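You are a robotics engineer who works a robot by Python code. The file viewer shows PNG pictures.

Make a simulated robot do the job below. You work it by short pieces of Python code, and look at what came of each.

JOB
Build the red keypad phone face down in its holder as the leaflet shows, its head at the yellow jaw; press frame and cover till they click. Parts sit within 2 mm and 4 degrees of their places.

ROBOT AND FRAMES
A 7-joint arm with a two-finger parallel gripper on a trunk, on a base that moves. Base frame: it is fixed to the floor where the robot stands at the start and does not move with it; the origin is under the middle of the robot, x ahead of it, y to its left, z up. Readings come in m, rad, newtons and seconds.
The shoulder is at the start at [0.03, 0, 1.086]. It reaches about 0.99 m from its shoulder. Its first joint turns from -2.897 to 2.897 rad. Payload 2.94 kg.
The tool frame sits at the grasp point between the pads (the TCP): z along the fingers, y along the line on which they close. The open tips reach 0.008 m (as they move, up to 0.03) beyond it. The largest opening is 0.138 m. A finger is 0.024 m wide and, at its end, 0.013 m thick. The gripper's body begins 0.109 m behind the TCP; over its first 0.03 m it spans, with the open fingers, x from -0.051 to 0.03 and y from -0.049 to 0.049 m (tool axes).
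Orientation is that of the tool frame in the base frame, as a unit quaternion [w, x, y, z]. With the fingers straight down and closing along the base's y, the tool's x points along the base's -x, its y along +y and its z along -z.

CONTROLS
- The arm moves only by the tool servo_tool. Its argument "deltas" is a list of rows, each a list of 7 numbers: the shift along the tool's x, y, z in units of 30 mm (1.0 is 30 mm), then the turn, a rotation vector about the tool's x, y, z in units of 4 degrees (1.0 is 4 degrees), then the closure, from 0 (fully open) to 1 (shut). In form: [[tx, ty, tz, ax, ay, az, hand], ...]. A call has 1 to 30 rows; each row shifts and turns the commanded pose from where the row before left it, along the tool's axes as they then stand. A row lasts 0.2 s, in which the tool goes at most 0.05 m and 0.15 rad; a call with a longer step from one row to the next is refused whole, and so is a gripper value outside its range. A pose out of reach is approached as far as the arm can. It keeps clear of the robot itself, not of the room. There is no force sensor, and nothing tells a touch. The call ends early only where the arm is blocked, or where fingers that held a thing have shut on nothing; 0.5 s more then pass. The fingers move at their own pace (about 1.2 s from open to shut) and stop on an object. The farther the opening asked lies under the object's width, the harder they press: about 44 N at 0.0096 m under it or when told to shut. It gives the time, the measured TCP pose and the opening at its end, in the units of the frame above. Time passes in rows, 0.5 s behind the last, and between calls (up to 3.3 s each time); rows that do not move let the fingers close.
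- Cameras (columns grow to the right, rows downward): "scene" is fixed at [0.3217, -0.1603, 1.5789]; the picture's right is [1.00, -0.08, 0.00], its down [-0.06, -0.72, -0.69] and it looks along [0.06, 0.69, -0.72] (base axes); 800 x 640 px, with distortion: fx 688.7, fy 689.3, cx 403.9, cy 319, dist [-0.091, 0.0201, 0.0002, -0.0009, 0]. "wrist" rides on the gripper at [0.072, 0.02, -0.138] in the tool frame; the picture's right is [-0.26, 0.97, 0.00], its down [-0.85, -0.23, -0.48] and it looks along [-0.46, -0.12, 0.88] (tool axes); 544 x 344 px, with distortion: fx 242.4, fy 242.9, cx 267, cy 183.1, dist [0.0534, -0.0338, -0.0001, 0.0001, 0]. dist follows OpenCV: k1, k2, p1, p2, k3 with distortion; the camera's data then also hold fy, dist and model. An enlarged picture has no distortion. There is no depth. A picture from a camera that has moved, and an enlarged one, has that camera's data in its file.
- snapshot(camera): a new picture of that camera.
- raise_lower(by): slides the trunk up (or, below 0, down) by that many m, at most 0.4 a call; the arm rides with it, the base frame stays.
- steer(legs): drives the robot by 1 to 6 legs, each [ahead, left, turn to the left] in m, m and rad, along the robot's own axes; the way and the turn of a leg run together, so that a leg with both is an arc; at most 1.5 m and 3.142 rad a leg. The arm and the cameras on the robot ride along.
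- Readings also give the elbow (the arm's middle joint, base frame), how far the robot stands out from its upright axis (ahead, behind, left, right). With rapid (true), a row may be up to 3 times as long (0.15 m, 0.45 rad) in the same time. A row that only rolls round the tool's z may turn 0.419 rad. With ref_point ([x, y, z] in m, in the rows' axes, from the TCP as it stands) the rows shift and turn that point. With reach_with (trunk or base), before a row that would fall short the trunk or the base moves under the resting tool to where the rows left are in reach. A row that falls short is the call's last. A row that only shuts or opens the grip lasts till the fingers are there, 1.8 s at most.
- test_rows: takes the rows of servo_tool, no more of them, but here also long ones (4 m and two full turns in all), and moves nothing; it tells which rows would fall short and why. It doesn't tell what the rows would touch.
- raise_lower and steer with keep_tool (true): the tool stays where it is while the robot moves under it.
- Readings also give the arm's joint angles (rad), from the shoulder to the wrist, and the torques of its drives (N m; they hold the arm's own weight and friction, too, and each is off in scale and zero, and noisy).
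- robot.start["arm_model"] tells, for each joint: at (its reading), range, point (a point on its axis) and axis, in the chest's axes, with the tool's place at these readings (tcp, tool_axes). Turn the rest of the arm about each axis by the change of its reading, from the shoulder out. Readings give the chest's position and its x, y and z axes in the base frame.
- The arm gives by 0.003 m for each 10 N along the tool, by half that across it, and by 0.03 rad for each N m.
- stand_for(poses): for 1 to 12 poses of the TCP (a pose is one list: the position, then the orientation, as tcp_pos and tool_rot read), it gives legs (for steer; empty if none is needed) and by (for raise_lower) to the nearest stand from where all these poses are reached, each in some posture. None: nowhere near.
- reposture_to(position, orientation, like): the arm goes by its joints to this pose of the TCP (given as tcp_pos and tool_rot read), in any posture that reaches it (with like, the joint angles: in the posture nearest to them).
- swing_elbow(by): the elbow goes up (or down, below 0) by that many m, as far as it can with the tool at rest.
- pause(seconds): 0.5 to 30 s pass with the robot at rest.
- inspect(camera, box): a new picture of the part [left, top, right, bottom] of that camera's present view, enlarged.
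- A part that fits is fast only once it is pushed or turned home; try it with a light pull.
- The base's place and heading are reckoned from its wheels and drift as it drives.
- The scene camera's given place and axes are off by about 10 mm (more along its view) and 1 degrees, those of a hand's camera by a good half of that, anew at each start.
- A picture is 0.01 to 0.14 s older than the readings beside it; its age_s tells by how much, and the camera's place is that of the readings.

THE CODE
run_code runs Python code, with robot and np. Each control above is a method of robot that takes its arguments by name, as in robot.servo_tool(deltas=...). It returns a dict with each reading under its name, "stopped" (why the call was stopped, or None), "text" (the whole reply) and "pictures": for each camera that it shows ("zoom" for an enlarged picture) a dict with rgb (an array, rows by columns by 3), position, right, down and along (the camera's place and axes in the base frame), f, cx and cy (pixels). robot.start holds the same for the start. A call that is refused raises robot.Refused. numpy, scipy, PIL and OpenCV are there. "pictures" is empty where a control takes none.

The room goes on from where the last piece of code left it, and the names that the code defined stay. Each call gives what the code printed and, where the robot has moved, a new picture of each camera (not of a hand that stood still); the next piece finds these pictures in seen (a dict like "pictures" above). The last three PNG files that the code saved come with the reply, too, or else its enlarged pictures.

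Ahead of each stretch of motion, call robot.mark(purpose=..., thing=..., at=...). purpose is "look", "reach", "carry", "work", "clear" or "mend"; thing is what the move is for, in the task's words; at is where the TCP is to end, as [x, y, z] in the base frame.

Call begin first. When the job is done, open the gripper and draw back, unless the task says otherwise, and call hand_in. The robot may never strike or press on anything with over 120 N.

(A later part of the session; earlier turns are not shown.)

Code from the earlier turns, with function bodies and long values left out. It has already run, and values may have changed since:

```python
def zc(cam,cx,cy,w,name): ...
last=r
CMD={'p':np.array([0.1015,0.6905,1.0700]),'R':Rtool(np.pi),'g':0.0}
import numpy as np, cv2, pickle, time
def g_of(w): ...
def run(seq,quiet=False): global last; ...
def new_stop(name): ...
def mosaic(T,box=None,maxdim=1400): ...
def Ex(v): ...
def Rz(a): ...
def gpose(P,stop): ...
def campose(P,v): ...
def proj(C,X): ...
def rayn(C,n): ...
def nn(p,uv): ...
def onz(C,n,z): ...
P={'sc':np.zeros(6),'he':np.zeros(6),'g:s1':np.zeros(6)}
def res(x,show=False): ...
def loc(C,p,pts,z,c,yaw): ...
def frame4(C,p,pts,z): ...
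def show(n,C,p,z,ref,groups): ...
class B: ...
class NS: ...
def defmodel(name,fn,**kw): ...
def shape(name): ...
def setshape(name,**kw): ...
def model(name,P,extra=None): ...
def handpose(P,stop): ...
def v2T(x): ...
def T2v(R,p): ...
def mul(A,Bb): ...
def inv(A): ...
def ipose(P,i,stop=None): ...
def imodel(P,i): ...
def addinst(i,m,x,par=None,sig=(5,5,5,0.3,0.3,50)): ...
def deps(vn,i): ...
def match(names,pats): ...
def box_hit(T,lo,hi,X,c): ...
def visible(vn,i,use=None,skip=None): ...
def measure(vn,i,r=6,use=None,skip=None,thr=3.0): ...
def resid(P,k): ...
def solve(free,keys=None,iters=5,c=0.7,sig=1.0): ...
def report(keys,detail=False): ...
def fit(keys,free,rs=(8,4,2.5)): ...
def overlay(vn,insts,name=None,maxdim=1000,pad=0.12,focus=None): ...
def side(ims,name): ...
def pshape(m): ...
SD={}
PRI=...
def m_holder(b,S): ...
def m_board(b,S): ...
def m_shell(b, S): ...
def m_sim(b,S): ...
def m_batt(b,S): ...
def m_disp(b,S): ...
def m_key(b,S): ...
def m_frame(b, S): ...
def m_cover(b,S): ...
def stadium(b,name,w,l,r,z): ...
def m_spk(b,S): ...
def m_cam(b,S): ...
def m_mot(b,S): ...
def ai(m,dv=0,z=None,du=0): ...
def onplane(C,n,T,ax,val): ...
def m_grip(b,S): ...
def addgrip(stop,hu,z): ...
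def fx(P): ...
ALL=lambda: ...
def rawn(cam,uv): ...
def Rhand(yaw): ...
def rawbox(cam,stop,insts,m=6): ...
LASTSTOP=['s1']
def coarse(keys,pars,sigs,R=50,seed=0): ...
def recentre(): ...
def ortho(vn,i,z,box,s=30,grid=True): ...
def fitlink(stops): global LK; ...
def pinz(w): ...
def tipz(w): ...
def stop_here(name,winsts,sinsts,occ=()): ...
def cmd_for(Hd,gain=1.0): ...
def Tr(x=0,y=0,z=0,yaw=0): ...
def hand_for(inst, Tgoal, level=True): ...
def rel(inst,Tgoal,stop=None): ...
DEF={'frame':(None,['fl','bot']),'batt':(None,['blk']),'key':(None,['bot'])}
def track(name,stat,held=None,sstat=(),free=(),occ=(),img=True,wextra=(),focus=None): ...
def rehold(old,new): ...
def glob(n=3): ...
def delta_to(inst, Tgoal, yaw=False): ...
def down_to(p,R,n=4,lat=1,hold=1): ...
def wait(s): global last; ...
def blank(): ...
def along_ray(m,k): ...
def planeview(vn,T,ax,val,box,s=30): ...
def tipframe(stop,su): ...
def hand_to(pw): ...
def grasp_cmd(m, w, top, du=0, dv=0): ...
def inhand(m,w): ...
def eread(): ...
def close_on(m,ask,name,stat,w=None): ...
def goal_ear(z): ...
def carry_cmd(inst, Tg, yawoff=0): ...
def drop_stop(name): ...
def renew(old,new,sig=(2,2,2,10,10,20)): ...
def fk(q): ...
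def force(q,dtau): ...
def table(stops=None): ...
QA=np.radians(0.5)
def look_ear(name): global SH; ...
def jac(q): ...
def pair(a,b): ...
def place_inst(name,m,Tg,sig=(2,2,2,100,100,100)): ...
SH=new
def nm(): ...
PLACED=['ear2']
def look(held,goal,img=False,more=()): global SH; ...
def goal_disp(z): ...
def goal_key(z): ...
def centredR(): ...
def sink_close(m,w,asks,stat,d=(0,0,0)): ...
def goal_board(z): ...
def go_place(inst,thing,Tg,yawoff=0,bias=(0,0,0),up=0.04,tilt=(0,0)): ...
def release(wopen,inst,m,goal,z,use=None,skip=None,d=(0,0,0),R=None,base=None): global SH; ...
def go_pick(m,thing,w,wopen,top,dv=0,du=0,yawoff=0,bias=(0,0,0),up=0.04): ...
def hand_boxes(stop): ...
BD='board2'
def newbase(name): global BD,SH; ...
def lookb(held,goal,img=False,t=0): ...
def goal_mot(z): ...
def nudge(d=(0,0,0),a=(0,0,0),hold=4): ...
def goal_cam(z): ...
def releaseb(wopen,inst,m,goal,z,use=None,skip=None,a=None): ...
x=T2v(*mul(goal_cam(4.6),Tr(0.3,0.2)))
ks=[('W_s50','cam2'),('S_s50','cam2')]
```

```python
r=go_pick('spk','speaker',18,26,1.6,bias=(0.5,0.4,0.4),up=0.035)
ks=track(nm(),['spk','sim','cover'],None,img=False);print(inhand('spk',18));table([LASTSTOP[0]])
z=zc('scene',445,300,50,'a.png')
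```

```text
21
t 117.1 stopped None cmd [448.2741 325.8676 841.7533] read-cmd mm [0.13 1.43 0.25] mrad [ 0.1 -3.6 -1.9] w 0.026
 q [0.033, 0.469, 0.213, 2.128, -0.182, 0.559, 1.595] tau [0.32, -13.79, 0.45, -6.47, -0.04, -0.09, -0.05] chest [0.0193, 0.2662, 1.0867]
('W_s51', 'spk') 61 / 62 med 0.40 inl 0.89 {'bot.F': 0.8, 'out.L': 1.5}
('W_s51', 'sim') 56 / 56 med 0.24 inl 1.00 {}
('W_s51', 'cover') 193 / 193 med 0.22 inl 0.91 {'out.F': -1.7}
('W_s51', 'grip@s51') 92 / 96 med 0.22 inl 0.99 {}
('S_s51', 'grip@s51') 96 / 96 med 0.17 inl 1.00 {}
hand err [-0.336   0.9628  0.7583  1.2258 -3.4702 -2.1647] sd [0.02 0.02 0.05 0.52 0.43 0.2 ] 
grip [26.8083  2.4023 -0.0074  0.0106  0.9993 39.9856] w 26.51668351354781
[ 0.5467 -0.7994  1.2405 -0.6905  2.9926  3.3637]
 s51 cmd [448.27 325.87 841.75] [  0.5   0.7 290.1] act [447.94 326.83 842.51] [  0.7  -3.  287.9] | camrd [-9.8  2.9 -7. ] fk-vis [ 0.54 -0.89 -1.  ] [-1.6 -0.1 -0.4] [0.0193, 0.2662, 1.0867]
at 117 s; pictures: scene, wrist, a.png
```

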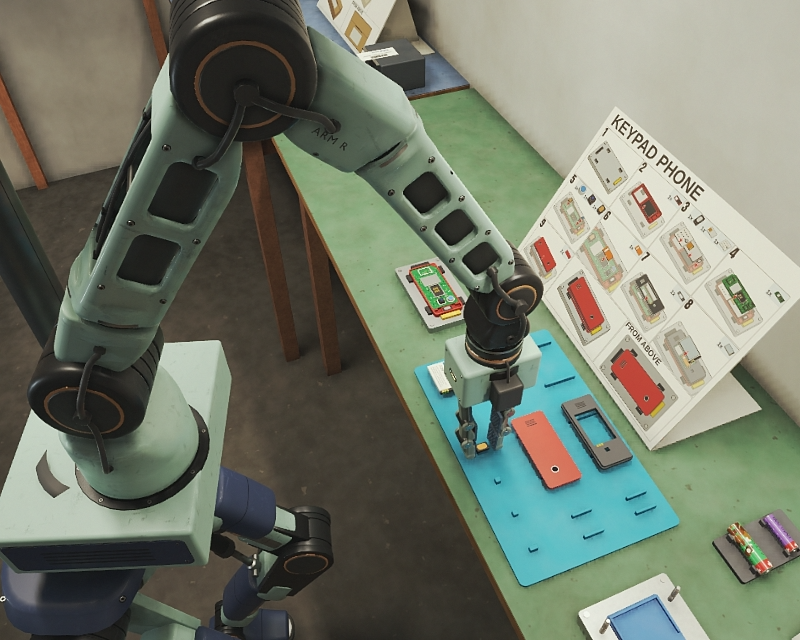

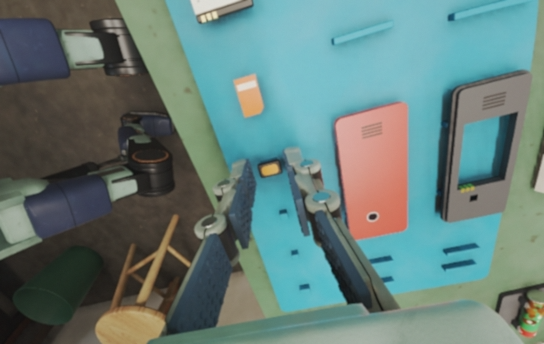

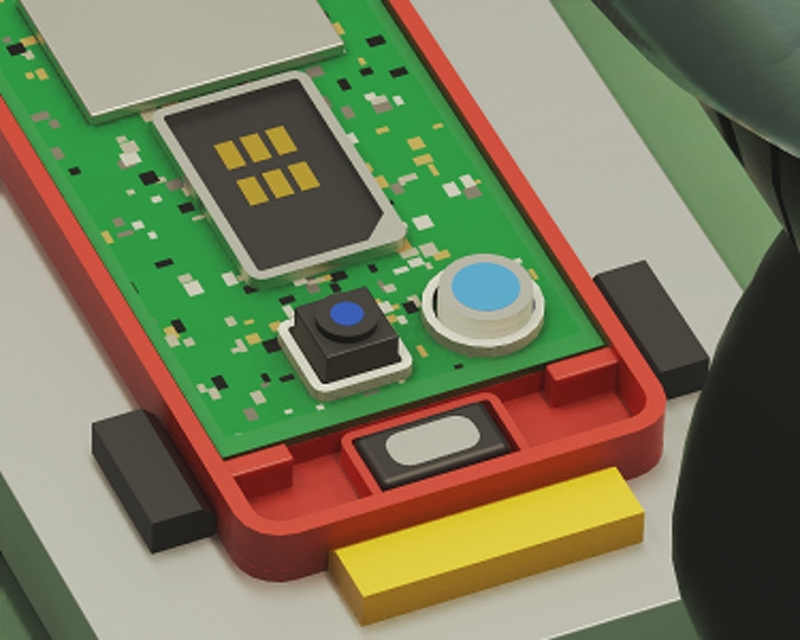

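```python
ks=sink_close('spk',18,[21.2,17.9,14.5],['sim','cover'])
```

```text
t 118.7 stopped None cmd [448.2741 325.8676 841.7533] read-cmd mm [3.03 0.73 0.35] mrad [-0.2  0.7  1.1] w 0.0181
 q [0.033, 0.471, 0.211, 2.124, -0.182, 0.56, 1.593] tau [0.18, -13.45, 0.35, -6.54, -0.04, -0.09, -0.03] chest [0.0193, 0.2662, 1.0867]
('W_s52', 'sim') 56 / 56 med 0.08 inl 1.00 {'lab.H': 0.7}
('W_s52', 'cover') 193 / 193 med 0.17 inl 0.91 {'bot.F': -0.8, 'out.F': -2.0}
('W_s52', 'spk@h') 61 / 61 med 0.11 inl 1.00 {}
('W_s52', 'grip@s52') 94 / 96 med 0.22 inl 0.99 {}
('S_s52', 'spk@h') 39 / 39 med 0.10 inl 1.00 {}
('S_s52', 'grip@s52') 96 / 96 med 0.14 inl 1.00 {}
hand err [ 0.6147  0.8015  0.6932  0.5291 -1.1235  0.5111] sd [0.02 0.02 0.05 0.52 0.48 0.2 ] 
grip [22.5222  3.0191  0.0018  0.0077  0.9847 39.9787] w 17.944310852123095
spk@h [ -0.0445   0.347  -31.7369  -0.6018   5.0415  -1.9576] sd [ 0.04  0.03  0.07 10.54 13.73  7.39]
in hand [-0.0445  0.347   1.2545 -0.6018  5.0415 -1.9576]
moved [ 0.2945  0.7431 -0.0517  0.8114  1.5083 -5.6425]
at 119 s; pictures: scene, wrist, a.png
```

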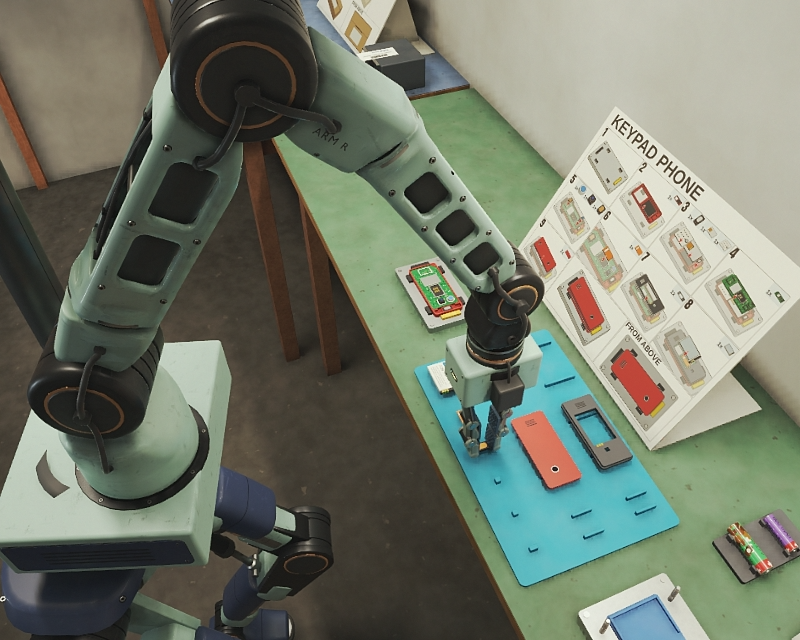

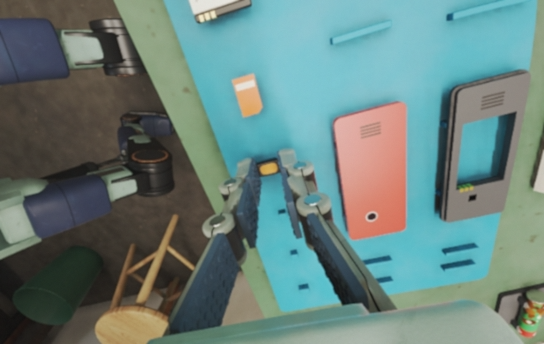

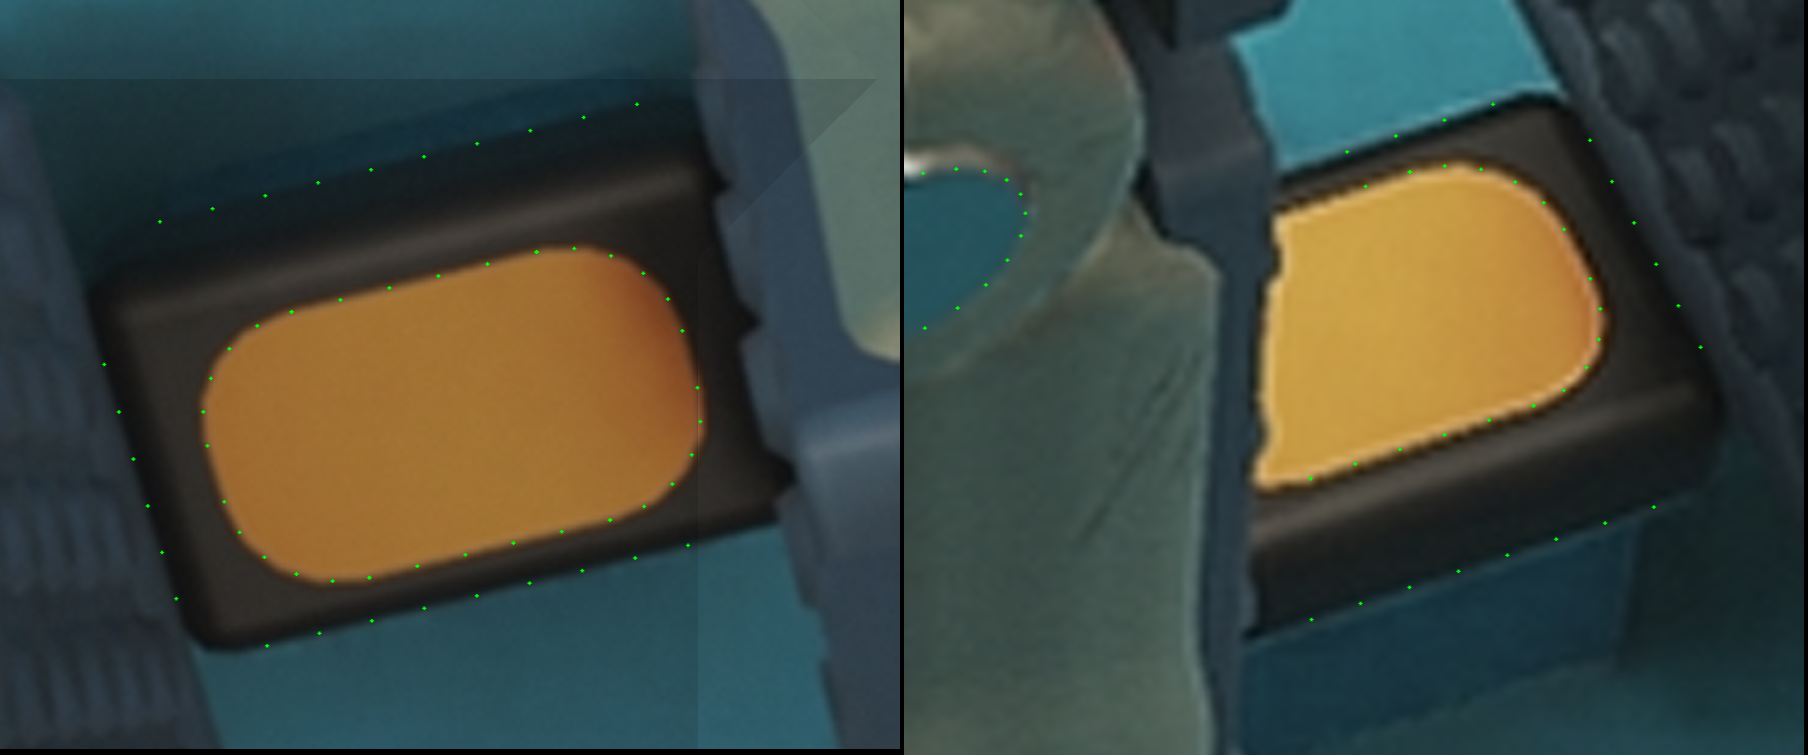

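```python
def goal_spk(z): S=shape('board');return mul(ipose(P,BD),Tr(S['spu'],S['spv'],z))
r=go_place('spk@h','speaker',goal_spk(7.9),bias=(0.1,-0.2,-0.1))
addinst('spk@h2','spk',P['p:spk@h'],par='hand',sig=(1,1,1,40,40,8))
lookb('spk@h2',goal_spk,img=True,t=5.15)
```

```text
23
t 123.4 stopped None cmd [402.9316 671.1353 852.1351] read-cmd mm [-0.03 -0.44 -0.74] mrad [ 5.7 -2.7  0. ] w 0.0181
 q [-0.648, 0.719, 0.283, 1.625, -0.25, 0.827, 2.29] tau [0.34, -18.06, 1.27, -8.14, -0.03, -0.06, -0.03] chest [0.0183, 0.2654, 1.086]
('W_s53', 'boards53') 70 / 70 med 0.11 inl 1.00 {}
('W_s53', 'shells53') 77 / 77 med 0.20 inl 1.00 {}
('W_s53', 'holder') 156 / 161 med 0.14 inl 0.94 {'bot.F': 1.3}
('W_s53', 'spk@h2') 61 / 61 med 0.16 inl 1.00 {}
('W_s53', 'grip@s53') 80 / 96 med 0.20 inl 0.99 {}
('S_s53', 'spk@h2') 45 / 45 med 0.06 inl 0.98 {'bot.H': -0.9}
('S_s53', 'boards53') 151 / 152 med 0.08 inl 0.99 {}
('S_s53', 'shells53') 190 / 192 med 0.06 inl 1.00 {}
('S_s53', 'grip@s53') 87 / 96 med 0.21 inl 0.98 {}
hand err [ 0.1327 -0.8066  0.5327  6.0536 -3.2614 -1.8657] sd [0.03 0.03 0.06 0.61 0.65 0.38] 
grip [22.5068  3.0251 -0.0017 -0.001   0.9894 39.9478] w 17.91363335970675
spk@h2 [ -0.029    0.4086 -31.6401  -1.1979   5.53    -1.7726] sd [ 0.04  0.04  0.08  9.8  12.43  5.87]
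shells53 [415.9528 630.7816 813.5665   0.2509  -1.0702 315.9067] sd [0.03 0.03 0.05 0.72 0.9  0.72]
boards53 [414.3553 636.1468 812.3622  -0.3864   1.5578 315.4322] sd [0.03 0.03 0.04 1.05 2.76 1.19]
board in shell [ 0.1471 -0.2043 -1.2059 -0.6378  2.6279 -0.4745]
REL [-0.0222 -0.3557  8.6823  4.4835 -0.3237 -3.6598] bottom [-0.02 -0.33  3.53] tip0 over board 7.34
need (world) [-0.09  0.32]
 s53 cmd [402.93 671.14 852.14] [  0.5   0.7 315.4] act [403.06 670.33 852.67] [  5.3  -4.3 313.5] | camrd [-9.7  2.9 -7.7] fk-vis [ 1.04 -0.55 -0.34] [-0.6 -0.5 -0.8] [0.0183, 0.2654, 1.086]
at 123 s; pictures: scene, wrist, a.png
```

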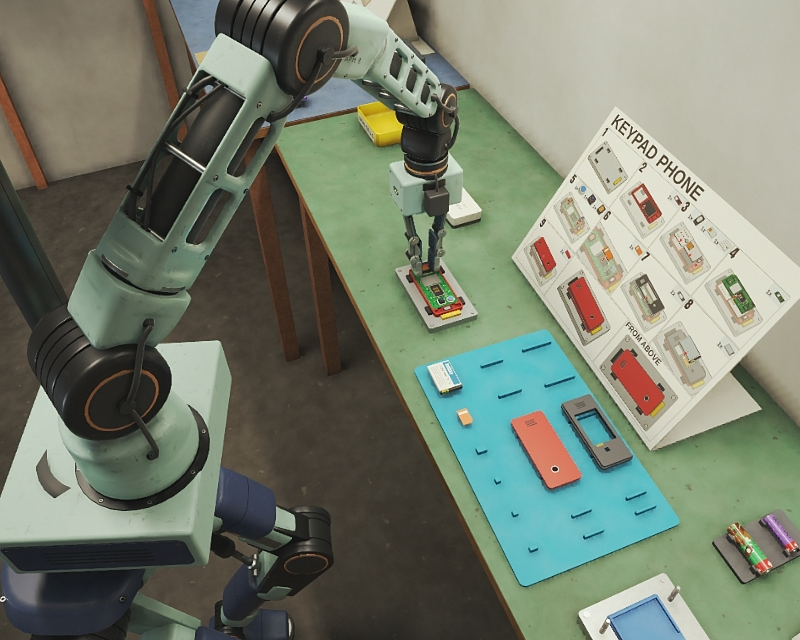

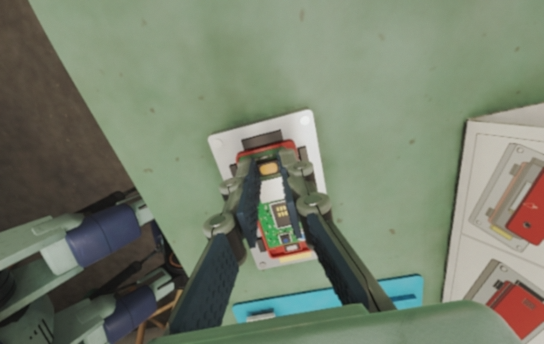

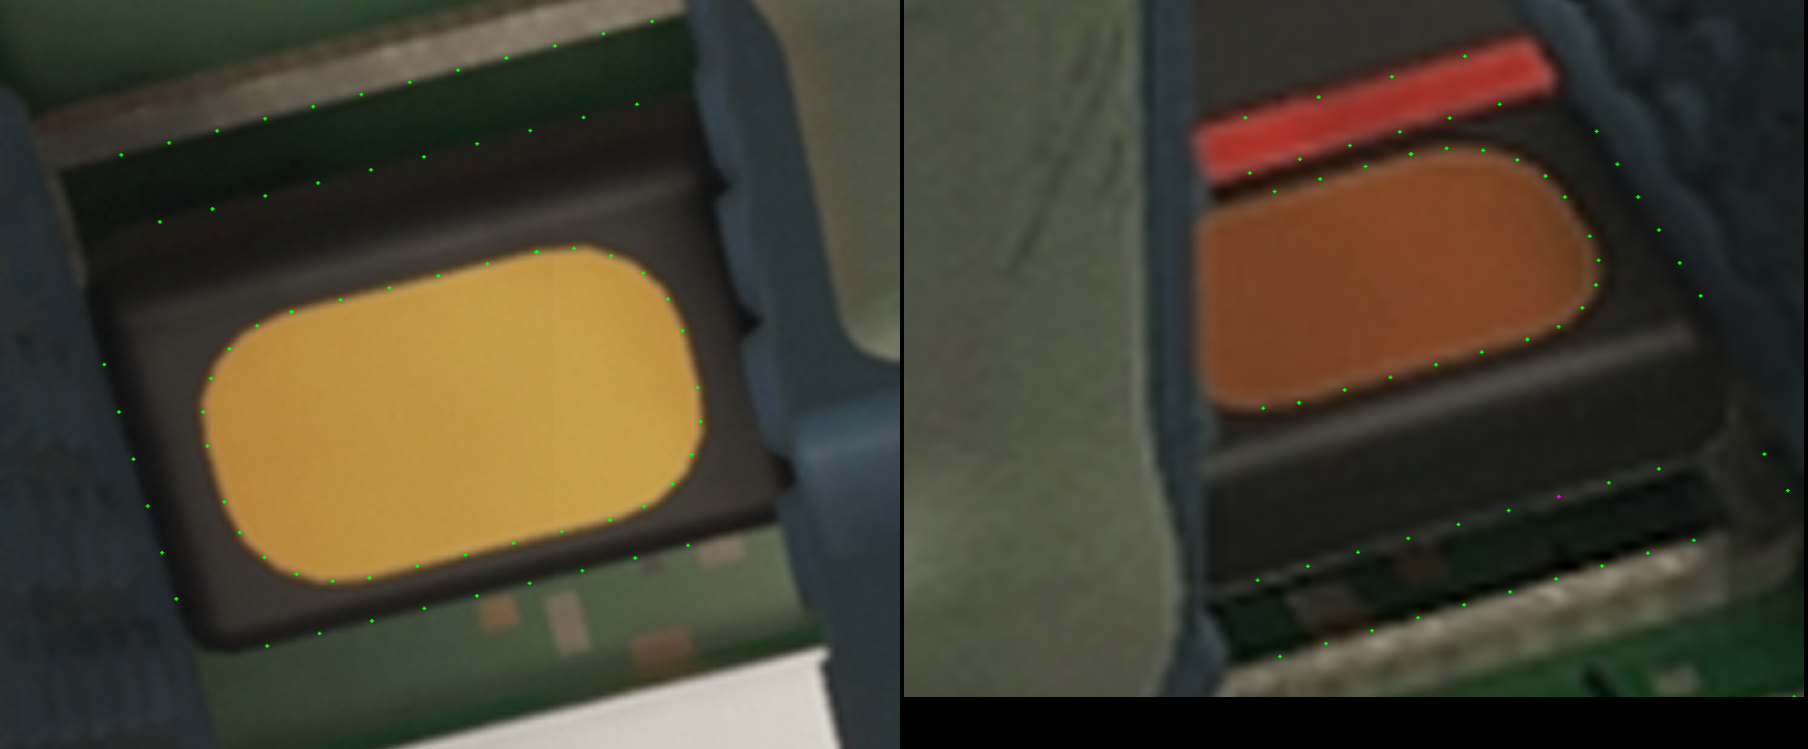

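```python
r=nudge((0,0,-1),(2,0,0))
lookb('spk@h2',goal_spk,t=5.15);pair('s53','s54')
```

```text
t 124.5 stopped None cmd [402.9316 671.1353 851.1351] read-cmd mm [ 0.07  0.76 -0.54] mrad [ 1.3 -2.   1.4] w 0.0181
 q [-0.639, 0.714, 0.286, 1.639, -0.244, 0.803, 2.283] tau [0.06, -17.71, 1.22, -7.96, -0.04, -0.13, -0.03] chest [0.0183, 0.2654, 1.086]
('W_s54', 'boards54') 70 / 70 med 0.10 inl 1.00 {}
('W_s54', 'shells54') 75 / 75 med 0.14 inl 1.00 {}
('W_s54', 'holder') 161 / 170 med 0.14 inl 0.98 {'bot.F': 1.2}
('W_s54', 'spk@h2') 60 / 61 med 0.19 inl 1.00 {}
('W_s54', 'grip@s54') 85 / 96 med 0.26 inl 0.96 {}
('S_s54', 'spk@h2') 45 / 45 med 0.11 inl 0.96 {'bot.H': -0.9, 'out.F': 1.0}
('S_s54', 'boards54') 150 / 151 med 0.08 inl 0.99 {}
('S_s54', 'shells54') 189 / 191 med 0.04 inl 1.00 {}
('S_s54', 'grip@s54') 86 / 96 med 0.20 inl 0.97 {}
hand err [ 0.4034 -0.4382  0.3857  2.6965 -2.1468  1.1596] sd [0.03 0.03 0.05 0.54 0.64 0.35] 
grip [22.5157  3.073   0.0009  0.0009  0.9689 39.9255] w 17.931400003133803
spk@h2 [ -0.0153   0.407  -31.6113  -0.2579   5.1451  -2.1787] sd [0.03 0.02 0.05 7.33 9.47 4.96]
shells54 [415.9454 630.7879 813.5839   0.4051  -1.0659 315.7613] sd [0.03 0.03 0.05 0.73 0.9  0.74]
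boards54 [414.3708 636.1453 812.3776  -0.5815   0.7478 315.1148] sd [0.03 0.03 0.04 1.06 2.76 1.21]
board in shell [ 0.1656 -0.219  -1.2088 -0.9874  1.8135 -0.6463]
REL [ 0.552   0.415   7.5713 21.4899 -6.3923 -3.6753] bottom [0.59 0.53 2.42] tip0 over board 6.24
need (world) [-0.39 -0.68]
 s54 cmd [402.93 671.14 851.14] [ 19.2  -8.  312.4] act [403.34 670.7  851.52] [ 21.1 -10.8 313.6] | camrd [-7.4  1.7 -8. ] fk-vis [1.31 0.17 0.55] [ 0.7 -2.9 -0.2] [0.0183, 0.2654, 1.086]
s53 s54 [  5.  -3.   2.   8.   3. -14.  -4.] dcmd [ 0.  0. -1.] dact [ 0.27  0.37 -1.15 17.1  -1.32  0.05] res0 [ 0.43  0.13  0.4   0.36 -1.93 -0.22]
at 125 s; pictures: scene, wrist, a.png
```

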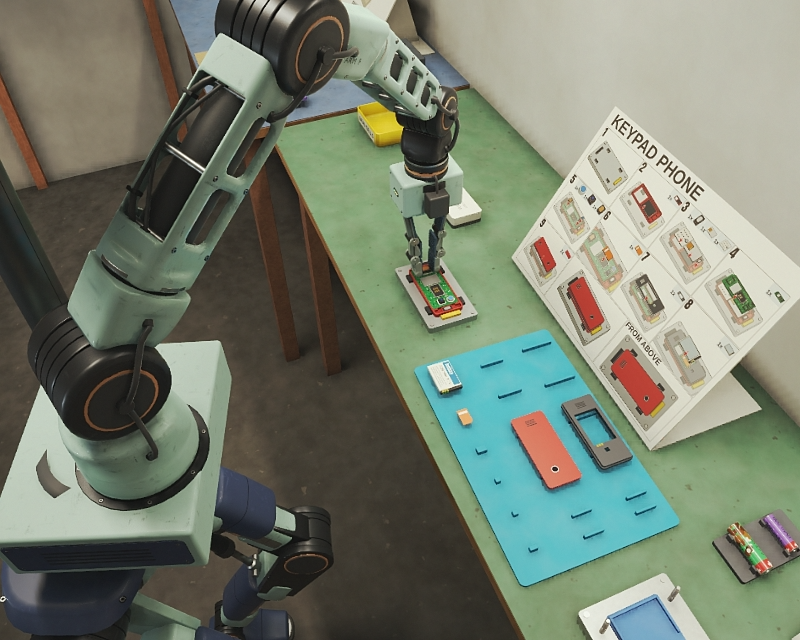

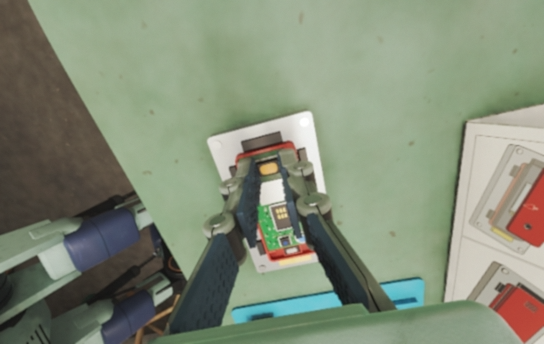

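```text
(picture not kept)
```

```python
import inspect as _i
nudge((0,0,0),(-3,2,0))
lookb('spk@h2',goal_spk,t=5.15,img=True)
```

```text
t 125.6 stopped None cmd [402.9316 671.1353 851.1351] read-cmd mm [ 0.07  0.76 -0.34] mrad [-0.2  2.3  1.6] w 0.0181
 q [-0.642, 0.733, 0.286, 1.604, -0.239, 0.852, 2.278] tau [0.24, -18.19, 1.29, -8.21, 0.0, -0.08, -0.05] chest [0.0183, 0.2654, 1.086]
('W_s55', 'boards55') 71 / 71 med 0.19 inl 1.00 {}
('W_s55', 'shells55') 78 / 78 med 0.13 inl 1.00 {}
('W_s55', 'holder') 165 / 174 med 0.28 inl 0.99 {'bot.F': 0.9}
('W_s55', 'spk@h2') 61 / 61 med 0.21 inl 1.00 {}
('W_s55', 'grip@s55') 85 / 96 med 0.24 inl 0.98 {}
('S_s55', 'spk@h2') 44 / 44 med 0.13 inl 0.93 {'bot.H': -0.9}
('S_s55', 'boards55') 150 / 151 med 0.11 inl 0.99 {}
('S_s55', 'shells55') 190 / 191 med 0.04 inl 1.00 {}
('S_s55', 'grip@s55') 93 / 96 med 0.18 inl 0.97 {}
hand err [ 0.4709 -0.3879  0.51    1.157   0.9558  1.5303] sd [0.03 0.03 0.05 0.54 0.64 0.37] 
grip [22.5194  3.0556  0.0048  0.0035  0.978  39.9244] w 17.938887180277014
spk@h2 [ -0.015    0.415  -31.5996  -0.3148   5.4312  -2.7162] sd [0.02 0.02 0.04 6.06 8.02 4.36]
shells55 [415.9794 630.7649 813.5434   0.6211  -1.1215 315.9604] sd [0.03 0.03 0.05 0.72 0.89 0.69]
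boards55 [414.3828 636.1066 812.3492  -0.4434  -0.2871 315.2421] sd [0.04 0.03 0.04 1.05 2.78 1.24]
board in shell [ 0.1409 -0.2273 -1.1978 -1.0653  0.8339 -0.718 ]
REL [-0.1734 -0.0644  7.7181  3.6031 20.7689 -4.2199] bottom [-0.28 -0.05  2.57] tip0 over board 6.37
need (world) [0.25 0.13]
 s55 cmd [402.93 671.14 851.14] [  2.1  14.5 312.2] act [403.4  670.75 851.65] [  3.5  15.  313.7] | camrd [-9.9  3.5 -7. ] fk-vis [ 0.48 -1.34 -0.88] [-1.6  0.6 -1.8] [0.0183, 0.2654, 1.086]
at 126 s; pictures: scene, wrist, a.png
```

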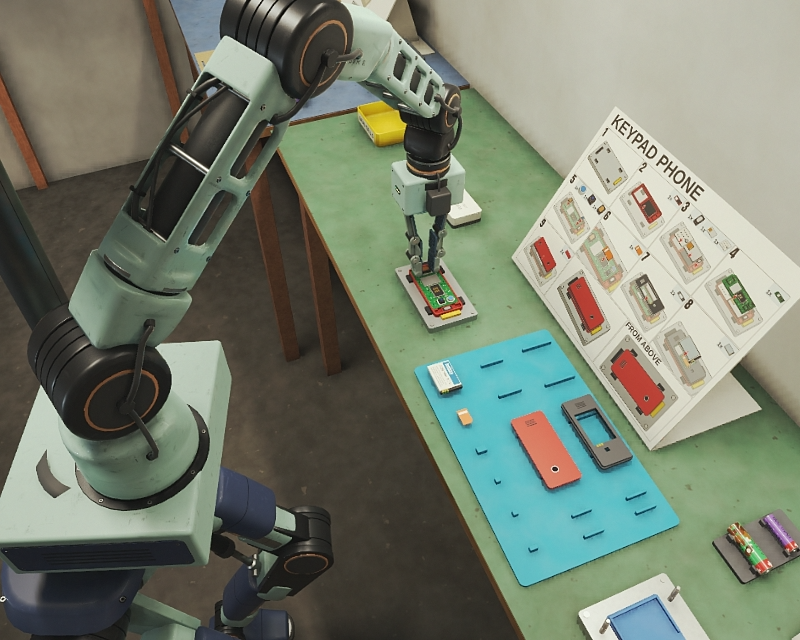

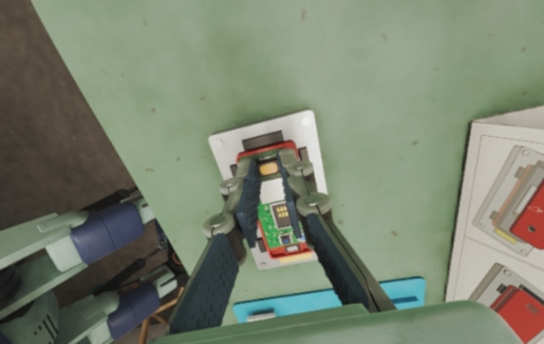

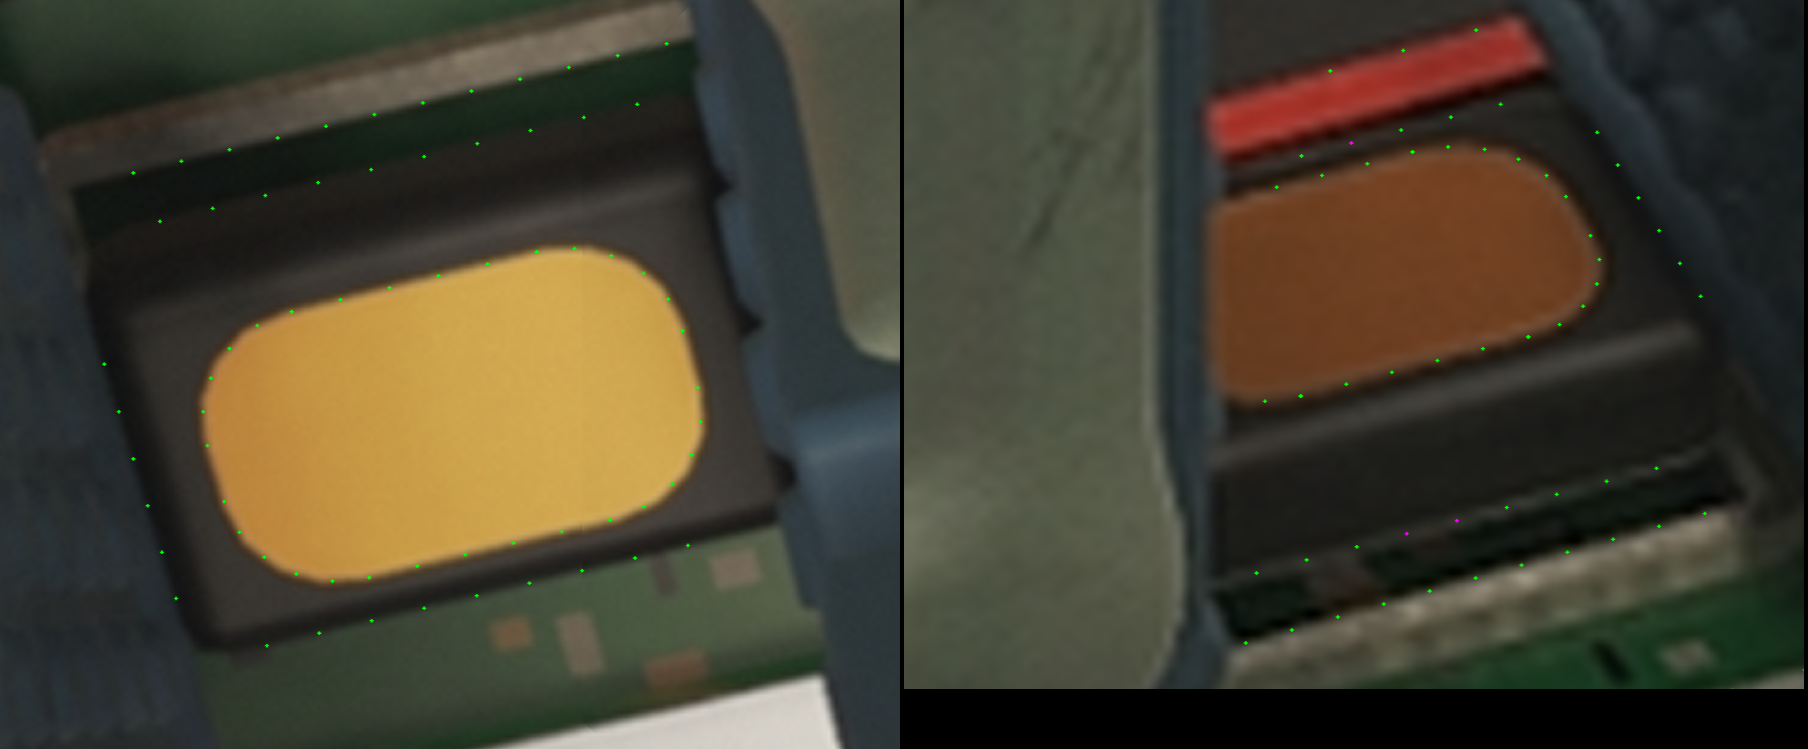

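```python
nudge((0,0,-2),(0,-1,0))
lookb('spk@h2',goal_spk,t=5.15,img=True)
print(force(last['joint angles'],np.array(last['joint torques'])-np.array([0.24, -18.19, 1.29, -8.21, 0.0, -0.08, -0.05])))
```

```text
t 126.7 stopped None cmd [402.9316 671.1353 849.1351] read-cmd mm [2.07 0.36 0.86] mrad [ 0.1 -1.9  1.3] w 0.0181
 q [-0.649, 0.731, 0.281, 1.609, -0.246, 0.84, 2.286] tau [0.25, -18.18, 1.26, -8.23, 0.0, -0.07, -0.04] chest [0.0183, 0.2654, 1.086]
('W_s56', 'boards56') 70 / 70 med 0.09 inl 1.00 {}
('W_s56', 'shells56') 76 / 76 med 0.14 inl 1.00 {}
('W_s56', 'holder') 168 / 177 med 0.20 inl 0.99 {'bot.F': 0.9}
('W_s56', 'spk@h2') 61 / 61 med 0.22 inl 1.00 {}
('W_s56', 'grip@s56') 80 / 96 med 0.22 inl 0.97 {}
('S_s56', 'spk@h2') 45 / 45 med 0.12 inl 1.00 {}
('S_s56', 'boards56') 142 / 142 med 0.07 inl 0.99 {}
('S_s56', 'shells56') 191 / 193 med 0.05 inl 1.00 {}
('S_s56', 'grip@s56') 89 / 96 med 0.13 inl 0.97 {}
hand err [ 0.3352 -0.365   0.4921 -1.1938 -0.8785  0.897 ] sd [0.03 0.03 0.05 0.5  0.64 0.34] 
grip [22.5157  3.0681  0.0047 -0.0007  0.9804 39.9236] w 17.93136550533189
spk@h2 [ -0.0097   0.4159 -31.5948   1.4185   5.8114  -2.4739] sd [0.02 0.02 0.03 5.21 6.91 3.85]
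shells56 [415.9442 630.7777 813.5648   0.7631  -1.0968 316.1358] sd [0.03 0.03 0.04 0.67 0.9  0.71]
boards56 [414.3636 636.1308 812.3659  -0.2801   0.0178 315.2313] sd [0.03 0.03 0.04 1.11 2.77 1.18]
board in shell [ 0.1607 -0.2217 -1.2033 -1.0442  1.1139 -0.9044]
REL [-0.026  -0.1396  5.6775  1.6395 12.7316 -4.295 ] bottom [-0.09 -0.13  0.53] tip0 over board 4.34
need (world) [0.05 0.15]
 s56 cmd [402.93 671.14 849.14] [  1.4   7.4 312.5] act [403.27 670.77 849.63] [ -0.    6.9 313.4] | camrd [-8.2  3.7 -7.3] fk-vis [ 1.2  -0.43  0.32] [ 1.1 -0.2 -1.5] [0.0183, 0.2654, 1.086]
[-0.0033  0.0331 -0.0296]
at 127 s; pictures: scene, wrist, a.png
```

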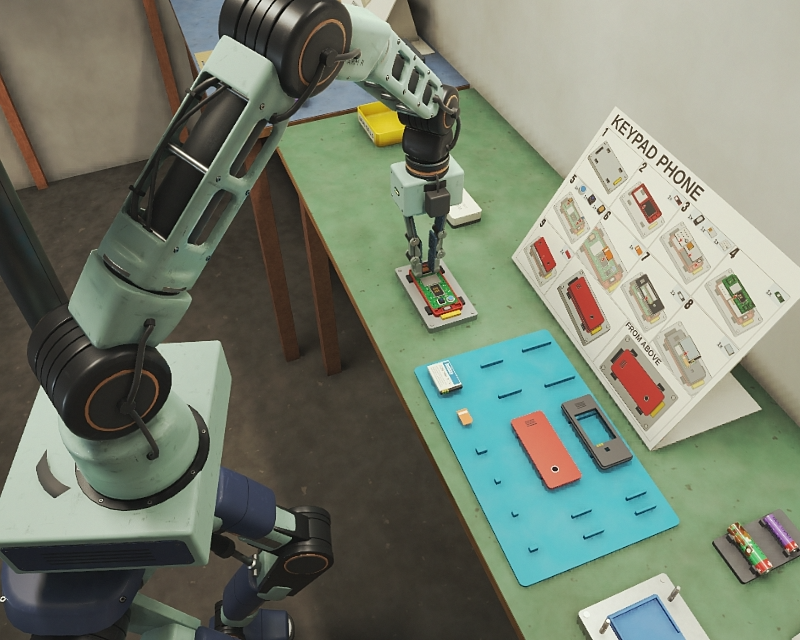

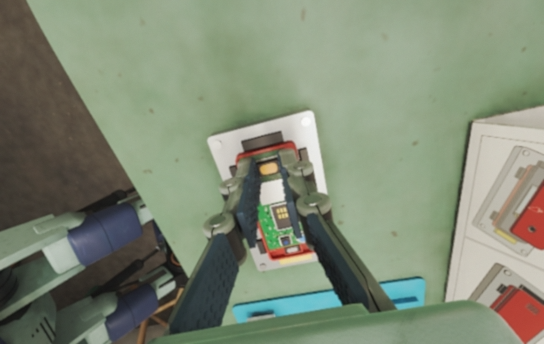

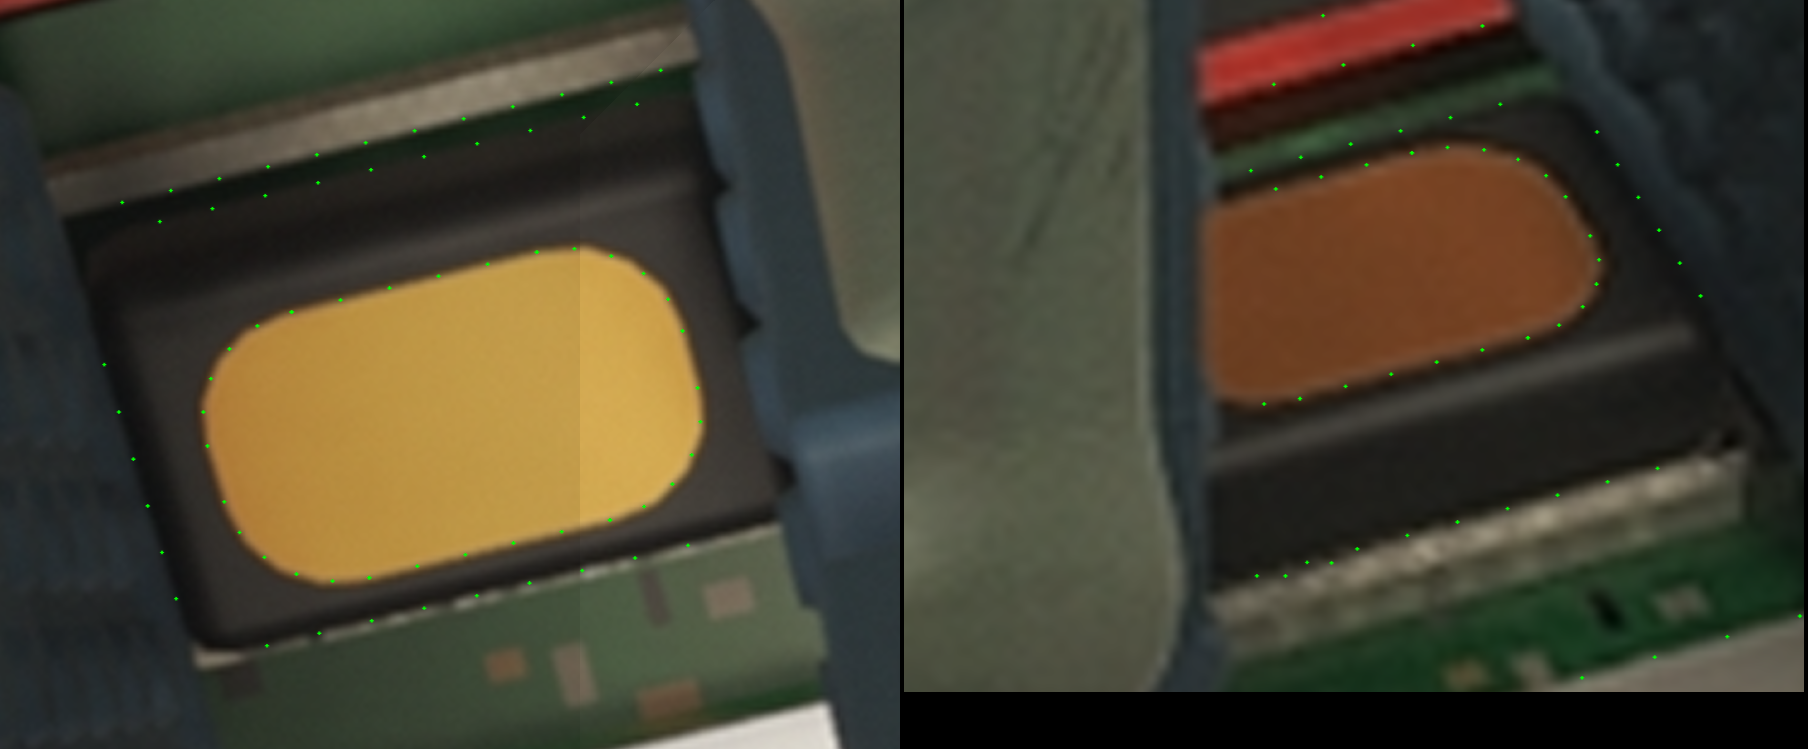

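```python
releaseb(21.5,'spk2','spk',goal_spk,5.15,skip=['bot'])
for m in ['sim','frame','batt','cover']:
    print(m,P['p:'+m].round(2),shape(m),DEF.get(m))
```

```text
t 127.7 stopped None cmd [402.9316 671.1353 849.1351] read-cmd mm [2.07 0.36 0.86] mrad [ 0.1 -1.9  1.3] w 0.0216
 q [-0.649, 0.731, 0.281, 1.609, -0.246, 0.841, 2.286] tau [0.15, -18.09, 1.2, -8.08, -0.03, -0.08, -0.04] chest [0.0183, 0.2654, 1.086]
('W_s57', 'boards57') 96 / 96 med 0.12 inl 1.00 {}
('W_s57', 'shells57') 85 / 85 med 0.17 inl 1.00 {}
('W_s57', 'holder') 172 / 181 med 0.20 inl 0.95 {'bot.F': 1.1}
('W_s57', 'spk2') 46 / 52 med 0.05 inl 1.00 {}
('W_s57', 'grip@s57') 80 / 96 med 0.22 inl 0.99 {}
('S_s57', 'boards57') 140 / 141 med 0.08 inl 0.99 {}
('S_s57', 'shells57') 188 / 189 med 0.06 inl 1.00 {}
('S_s57', 'spk2') 40 / 40 med 0.04 inl 1.00 {}
('S_s57', 'grip@s57') 91 / 96 med 0.21 inl 0.97 {}
hand err [ 0.3727 -0.3514  0.5818 -0.4734 -0.3501  0.9975] sd [0.03 0.03 0.06 0.59 0.65 0.33] 
grip [24.4991  2.741   0.0005  0.0088  1.0019 39.9147] w 21.898263154101357
shells57 [415.9494 630.7809 813.5914   0.545   -1.0548 316.0503] sd [0.03 0.03 0.04 0.64 0.9  0.83]
boards57 [414.3563 636.1335 812.3945  -0.2998   0.1214 315.2184] sd [0.02 0.03 0.04 1.08 2.68 0.71]
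spk2 [402.9621 671.1185 817.4902  -6.8562   2.399  312.9068] sd [ 0.04  0.04  0.06  9.94 13.34  8.96]
board in shell [ 0.1482 -0.218  -1.2001 -0.8457  1.1757 -0.8318]
SEAT [ 0.0255 -0.1338  5.1067 -6.556   2.2783 -2.3116]
sim [433.07 378.93 806.48   0.01   0.   290.3 ] {'w': np.float64(15.102842573503814), 'l': np.float64(25.05099885172163), 'lv': np.float64(6.993591410381468), 'lw': np.float64(13.075447017329825), 'll': np.float64(4.139464163016683)} None
frame [607.12 340.36 812.74  -0.36  -0.01 289.99] {'w': np.float64(45.608570434627026), 'l': np.float64(110.57522822517325), 'fw': np.float64(47.4), 'fl': np.float64(111.8), 'fz': np.float64(-3.0), 'bz': np.float64(-5.5), 'wv': np.float64(4.006639783423233), 'ww': np.float64(34.88408861601992), 'wl': np.float64(53.8948495878666), 'hu': np.float64(-3.979294542825932), 'hv': np.float64(-33.959187876149024), 'hw': np.float64(5.888624541603228), 'gv': np.float64(42.58528974406224), 'gp': np.float64(2.497479438306495), 'gw': np.float64(13.757030145020474), 'gl': np.float64(1.3547145376335148)} (None, ['fl', 'bot'])
batt [412.2  448.83 811.15   0.03   0.   290.48] {'w': np.float64(33.53334256581034), 'l': np.float64(52.396253107775074), 'bu': np.float64(11.133692831846881), 'bv': np.float64(1.991134506882721), 'bw': np.float64(9.524708994179433), 'bl': np.float64(43.830291496324456), 'kv': np.float64(-22.899116801647093)} (None, ['blk'])
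cover [532.54 318.13 810.16   0.19   0.03 290.44] {'w': np.float64(48.84781286089347), 'l': np.float64(113.73532326813871), 't': np.float64(4.64973091534805), 'cu': np.float64(-4.0211842307538985), 'cv': np.float64(-34.02949507696543), 'r1': np.float64(5.048289859357773), 'r2': np.float64(3.779484037373913), 'z1': np.float64(0.24366976193093245), 'gv': np.float64(42.42774114135752), 'gp': np.float64(2.4992522325166324), 'gw': np.float64(13.807829605448712), 'gl': np.float64(1.2551445162407826)} None
at 128 s; pictures: scene, wrist, a.png
```

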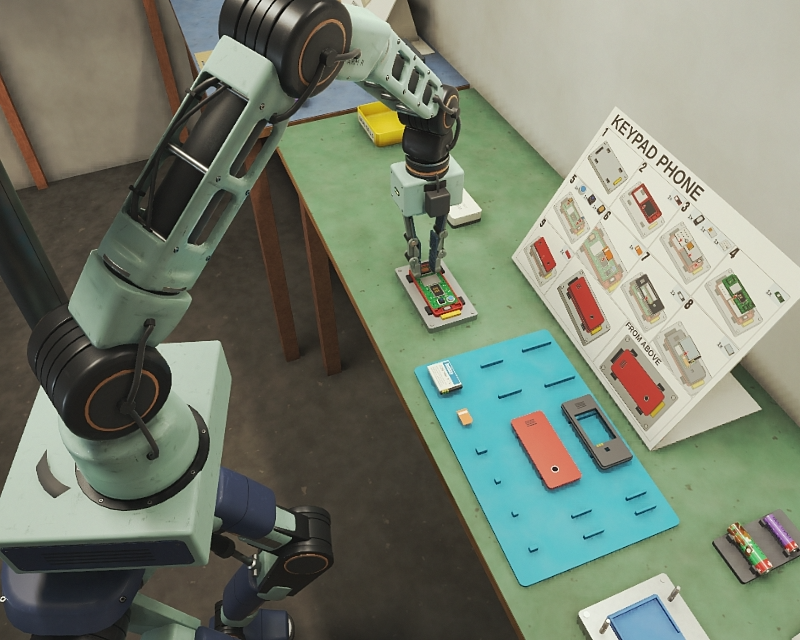

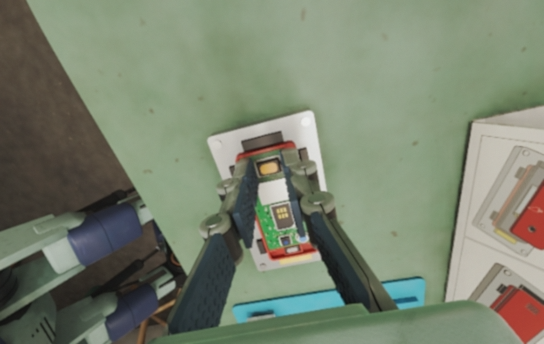

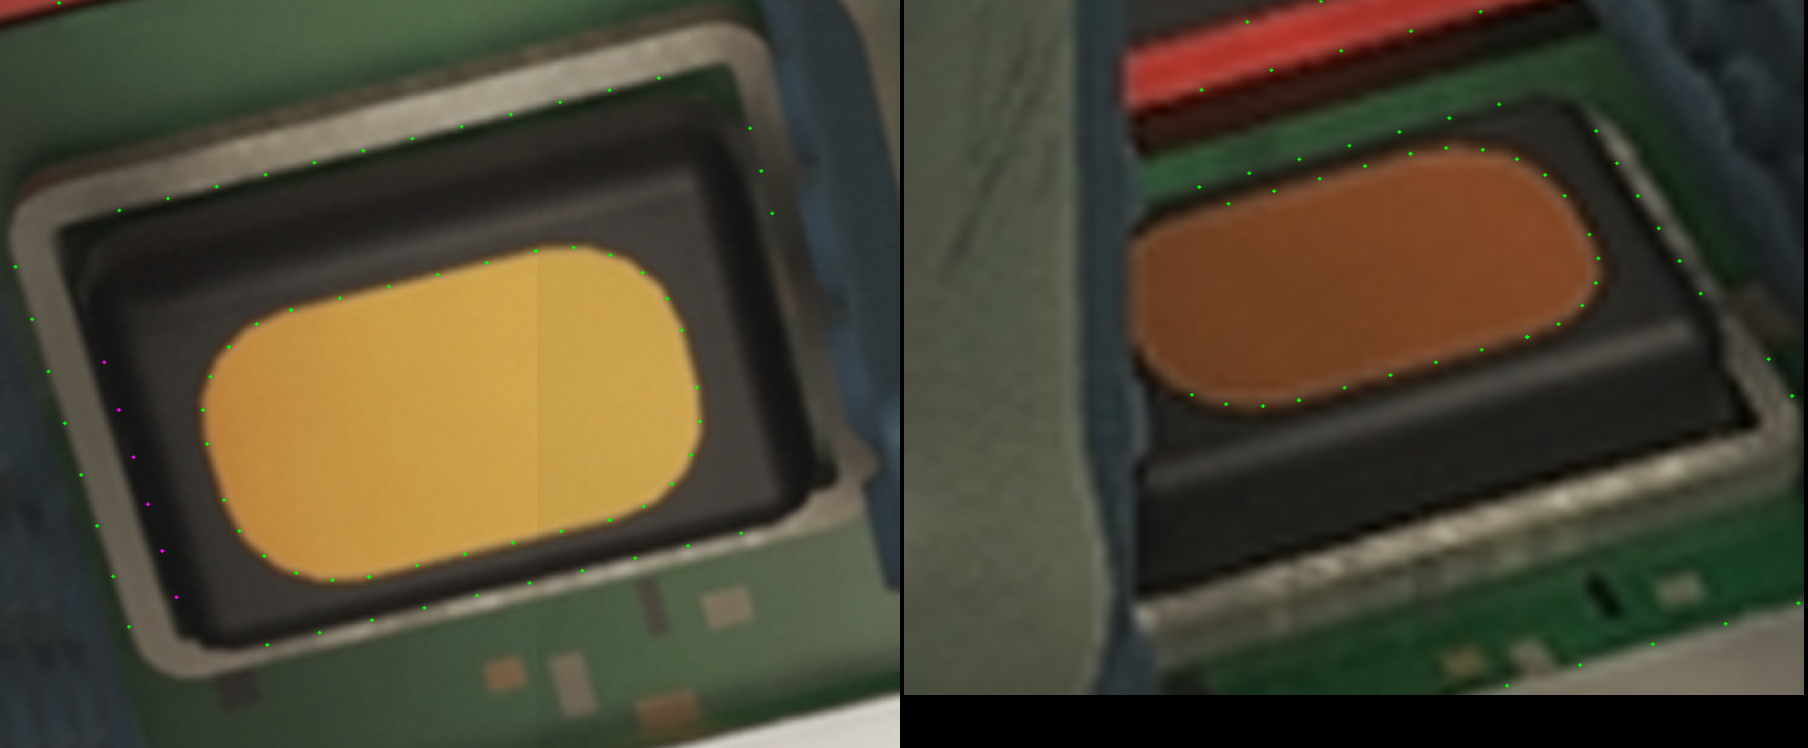

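```python
zc('scene',600,255,90,'a.png'); zc('scene',464,416,40,'b.png'); zc('scene',438,297,60,'c.png')
print(shape('board'))
```

```text
{'w': np.float64(43.99595700236434), 'l': np.float64(96.93095829826481), 'shu': np.float64(0.011073260764790014), 'shv': np.float64(13.474344138205266), 'shw': np.float64(29.626874824843583), 'shl': np.float64(20.632969982437), 'shz': np.float64(1.5801847088879606), 'siu': np.float64(-0.02631340320792848), 'siv': np.float64(-13.027817592094834), 'siw': np.float64(18.46857581910646), 'sil': np.float64(28.45908801601082), 'siz': np.float64(1.6609410847086516), 'sit': np.float64(1.2976341284544606), 'spu': np.float64(-0.012719223057653427), 'spv': np.float64(36.926046996537046), 'spw': np.float64(21.121202904373774), 'spl': np.float64(15.126089836787644), 'rz': np.float64(1.6577639683401812), 'rt': np.float64(1.1400711986898786), 'cu': np.float64(-4.026292388154569), 'cv': np.float64(-39.453632157549166), 'cw': np.float64(11.523972111928066), 'mu': np.float64(11.963922614723582), 'mv': np.float64(-39.46112101308647), 'mr': np.float64(6.505414783643059)}
at 128 s; pictures: a.png, b.png, c.png
```

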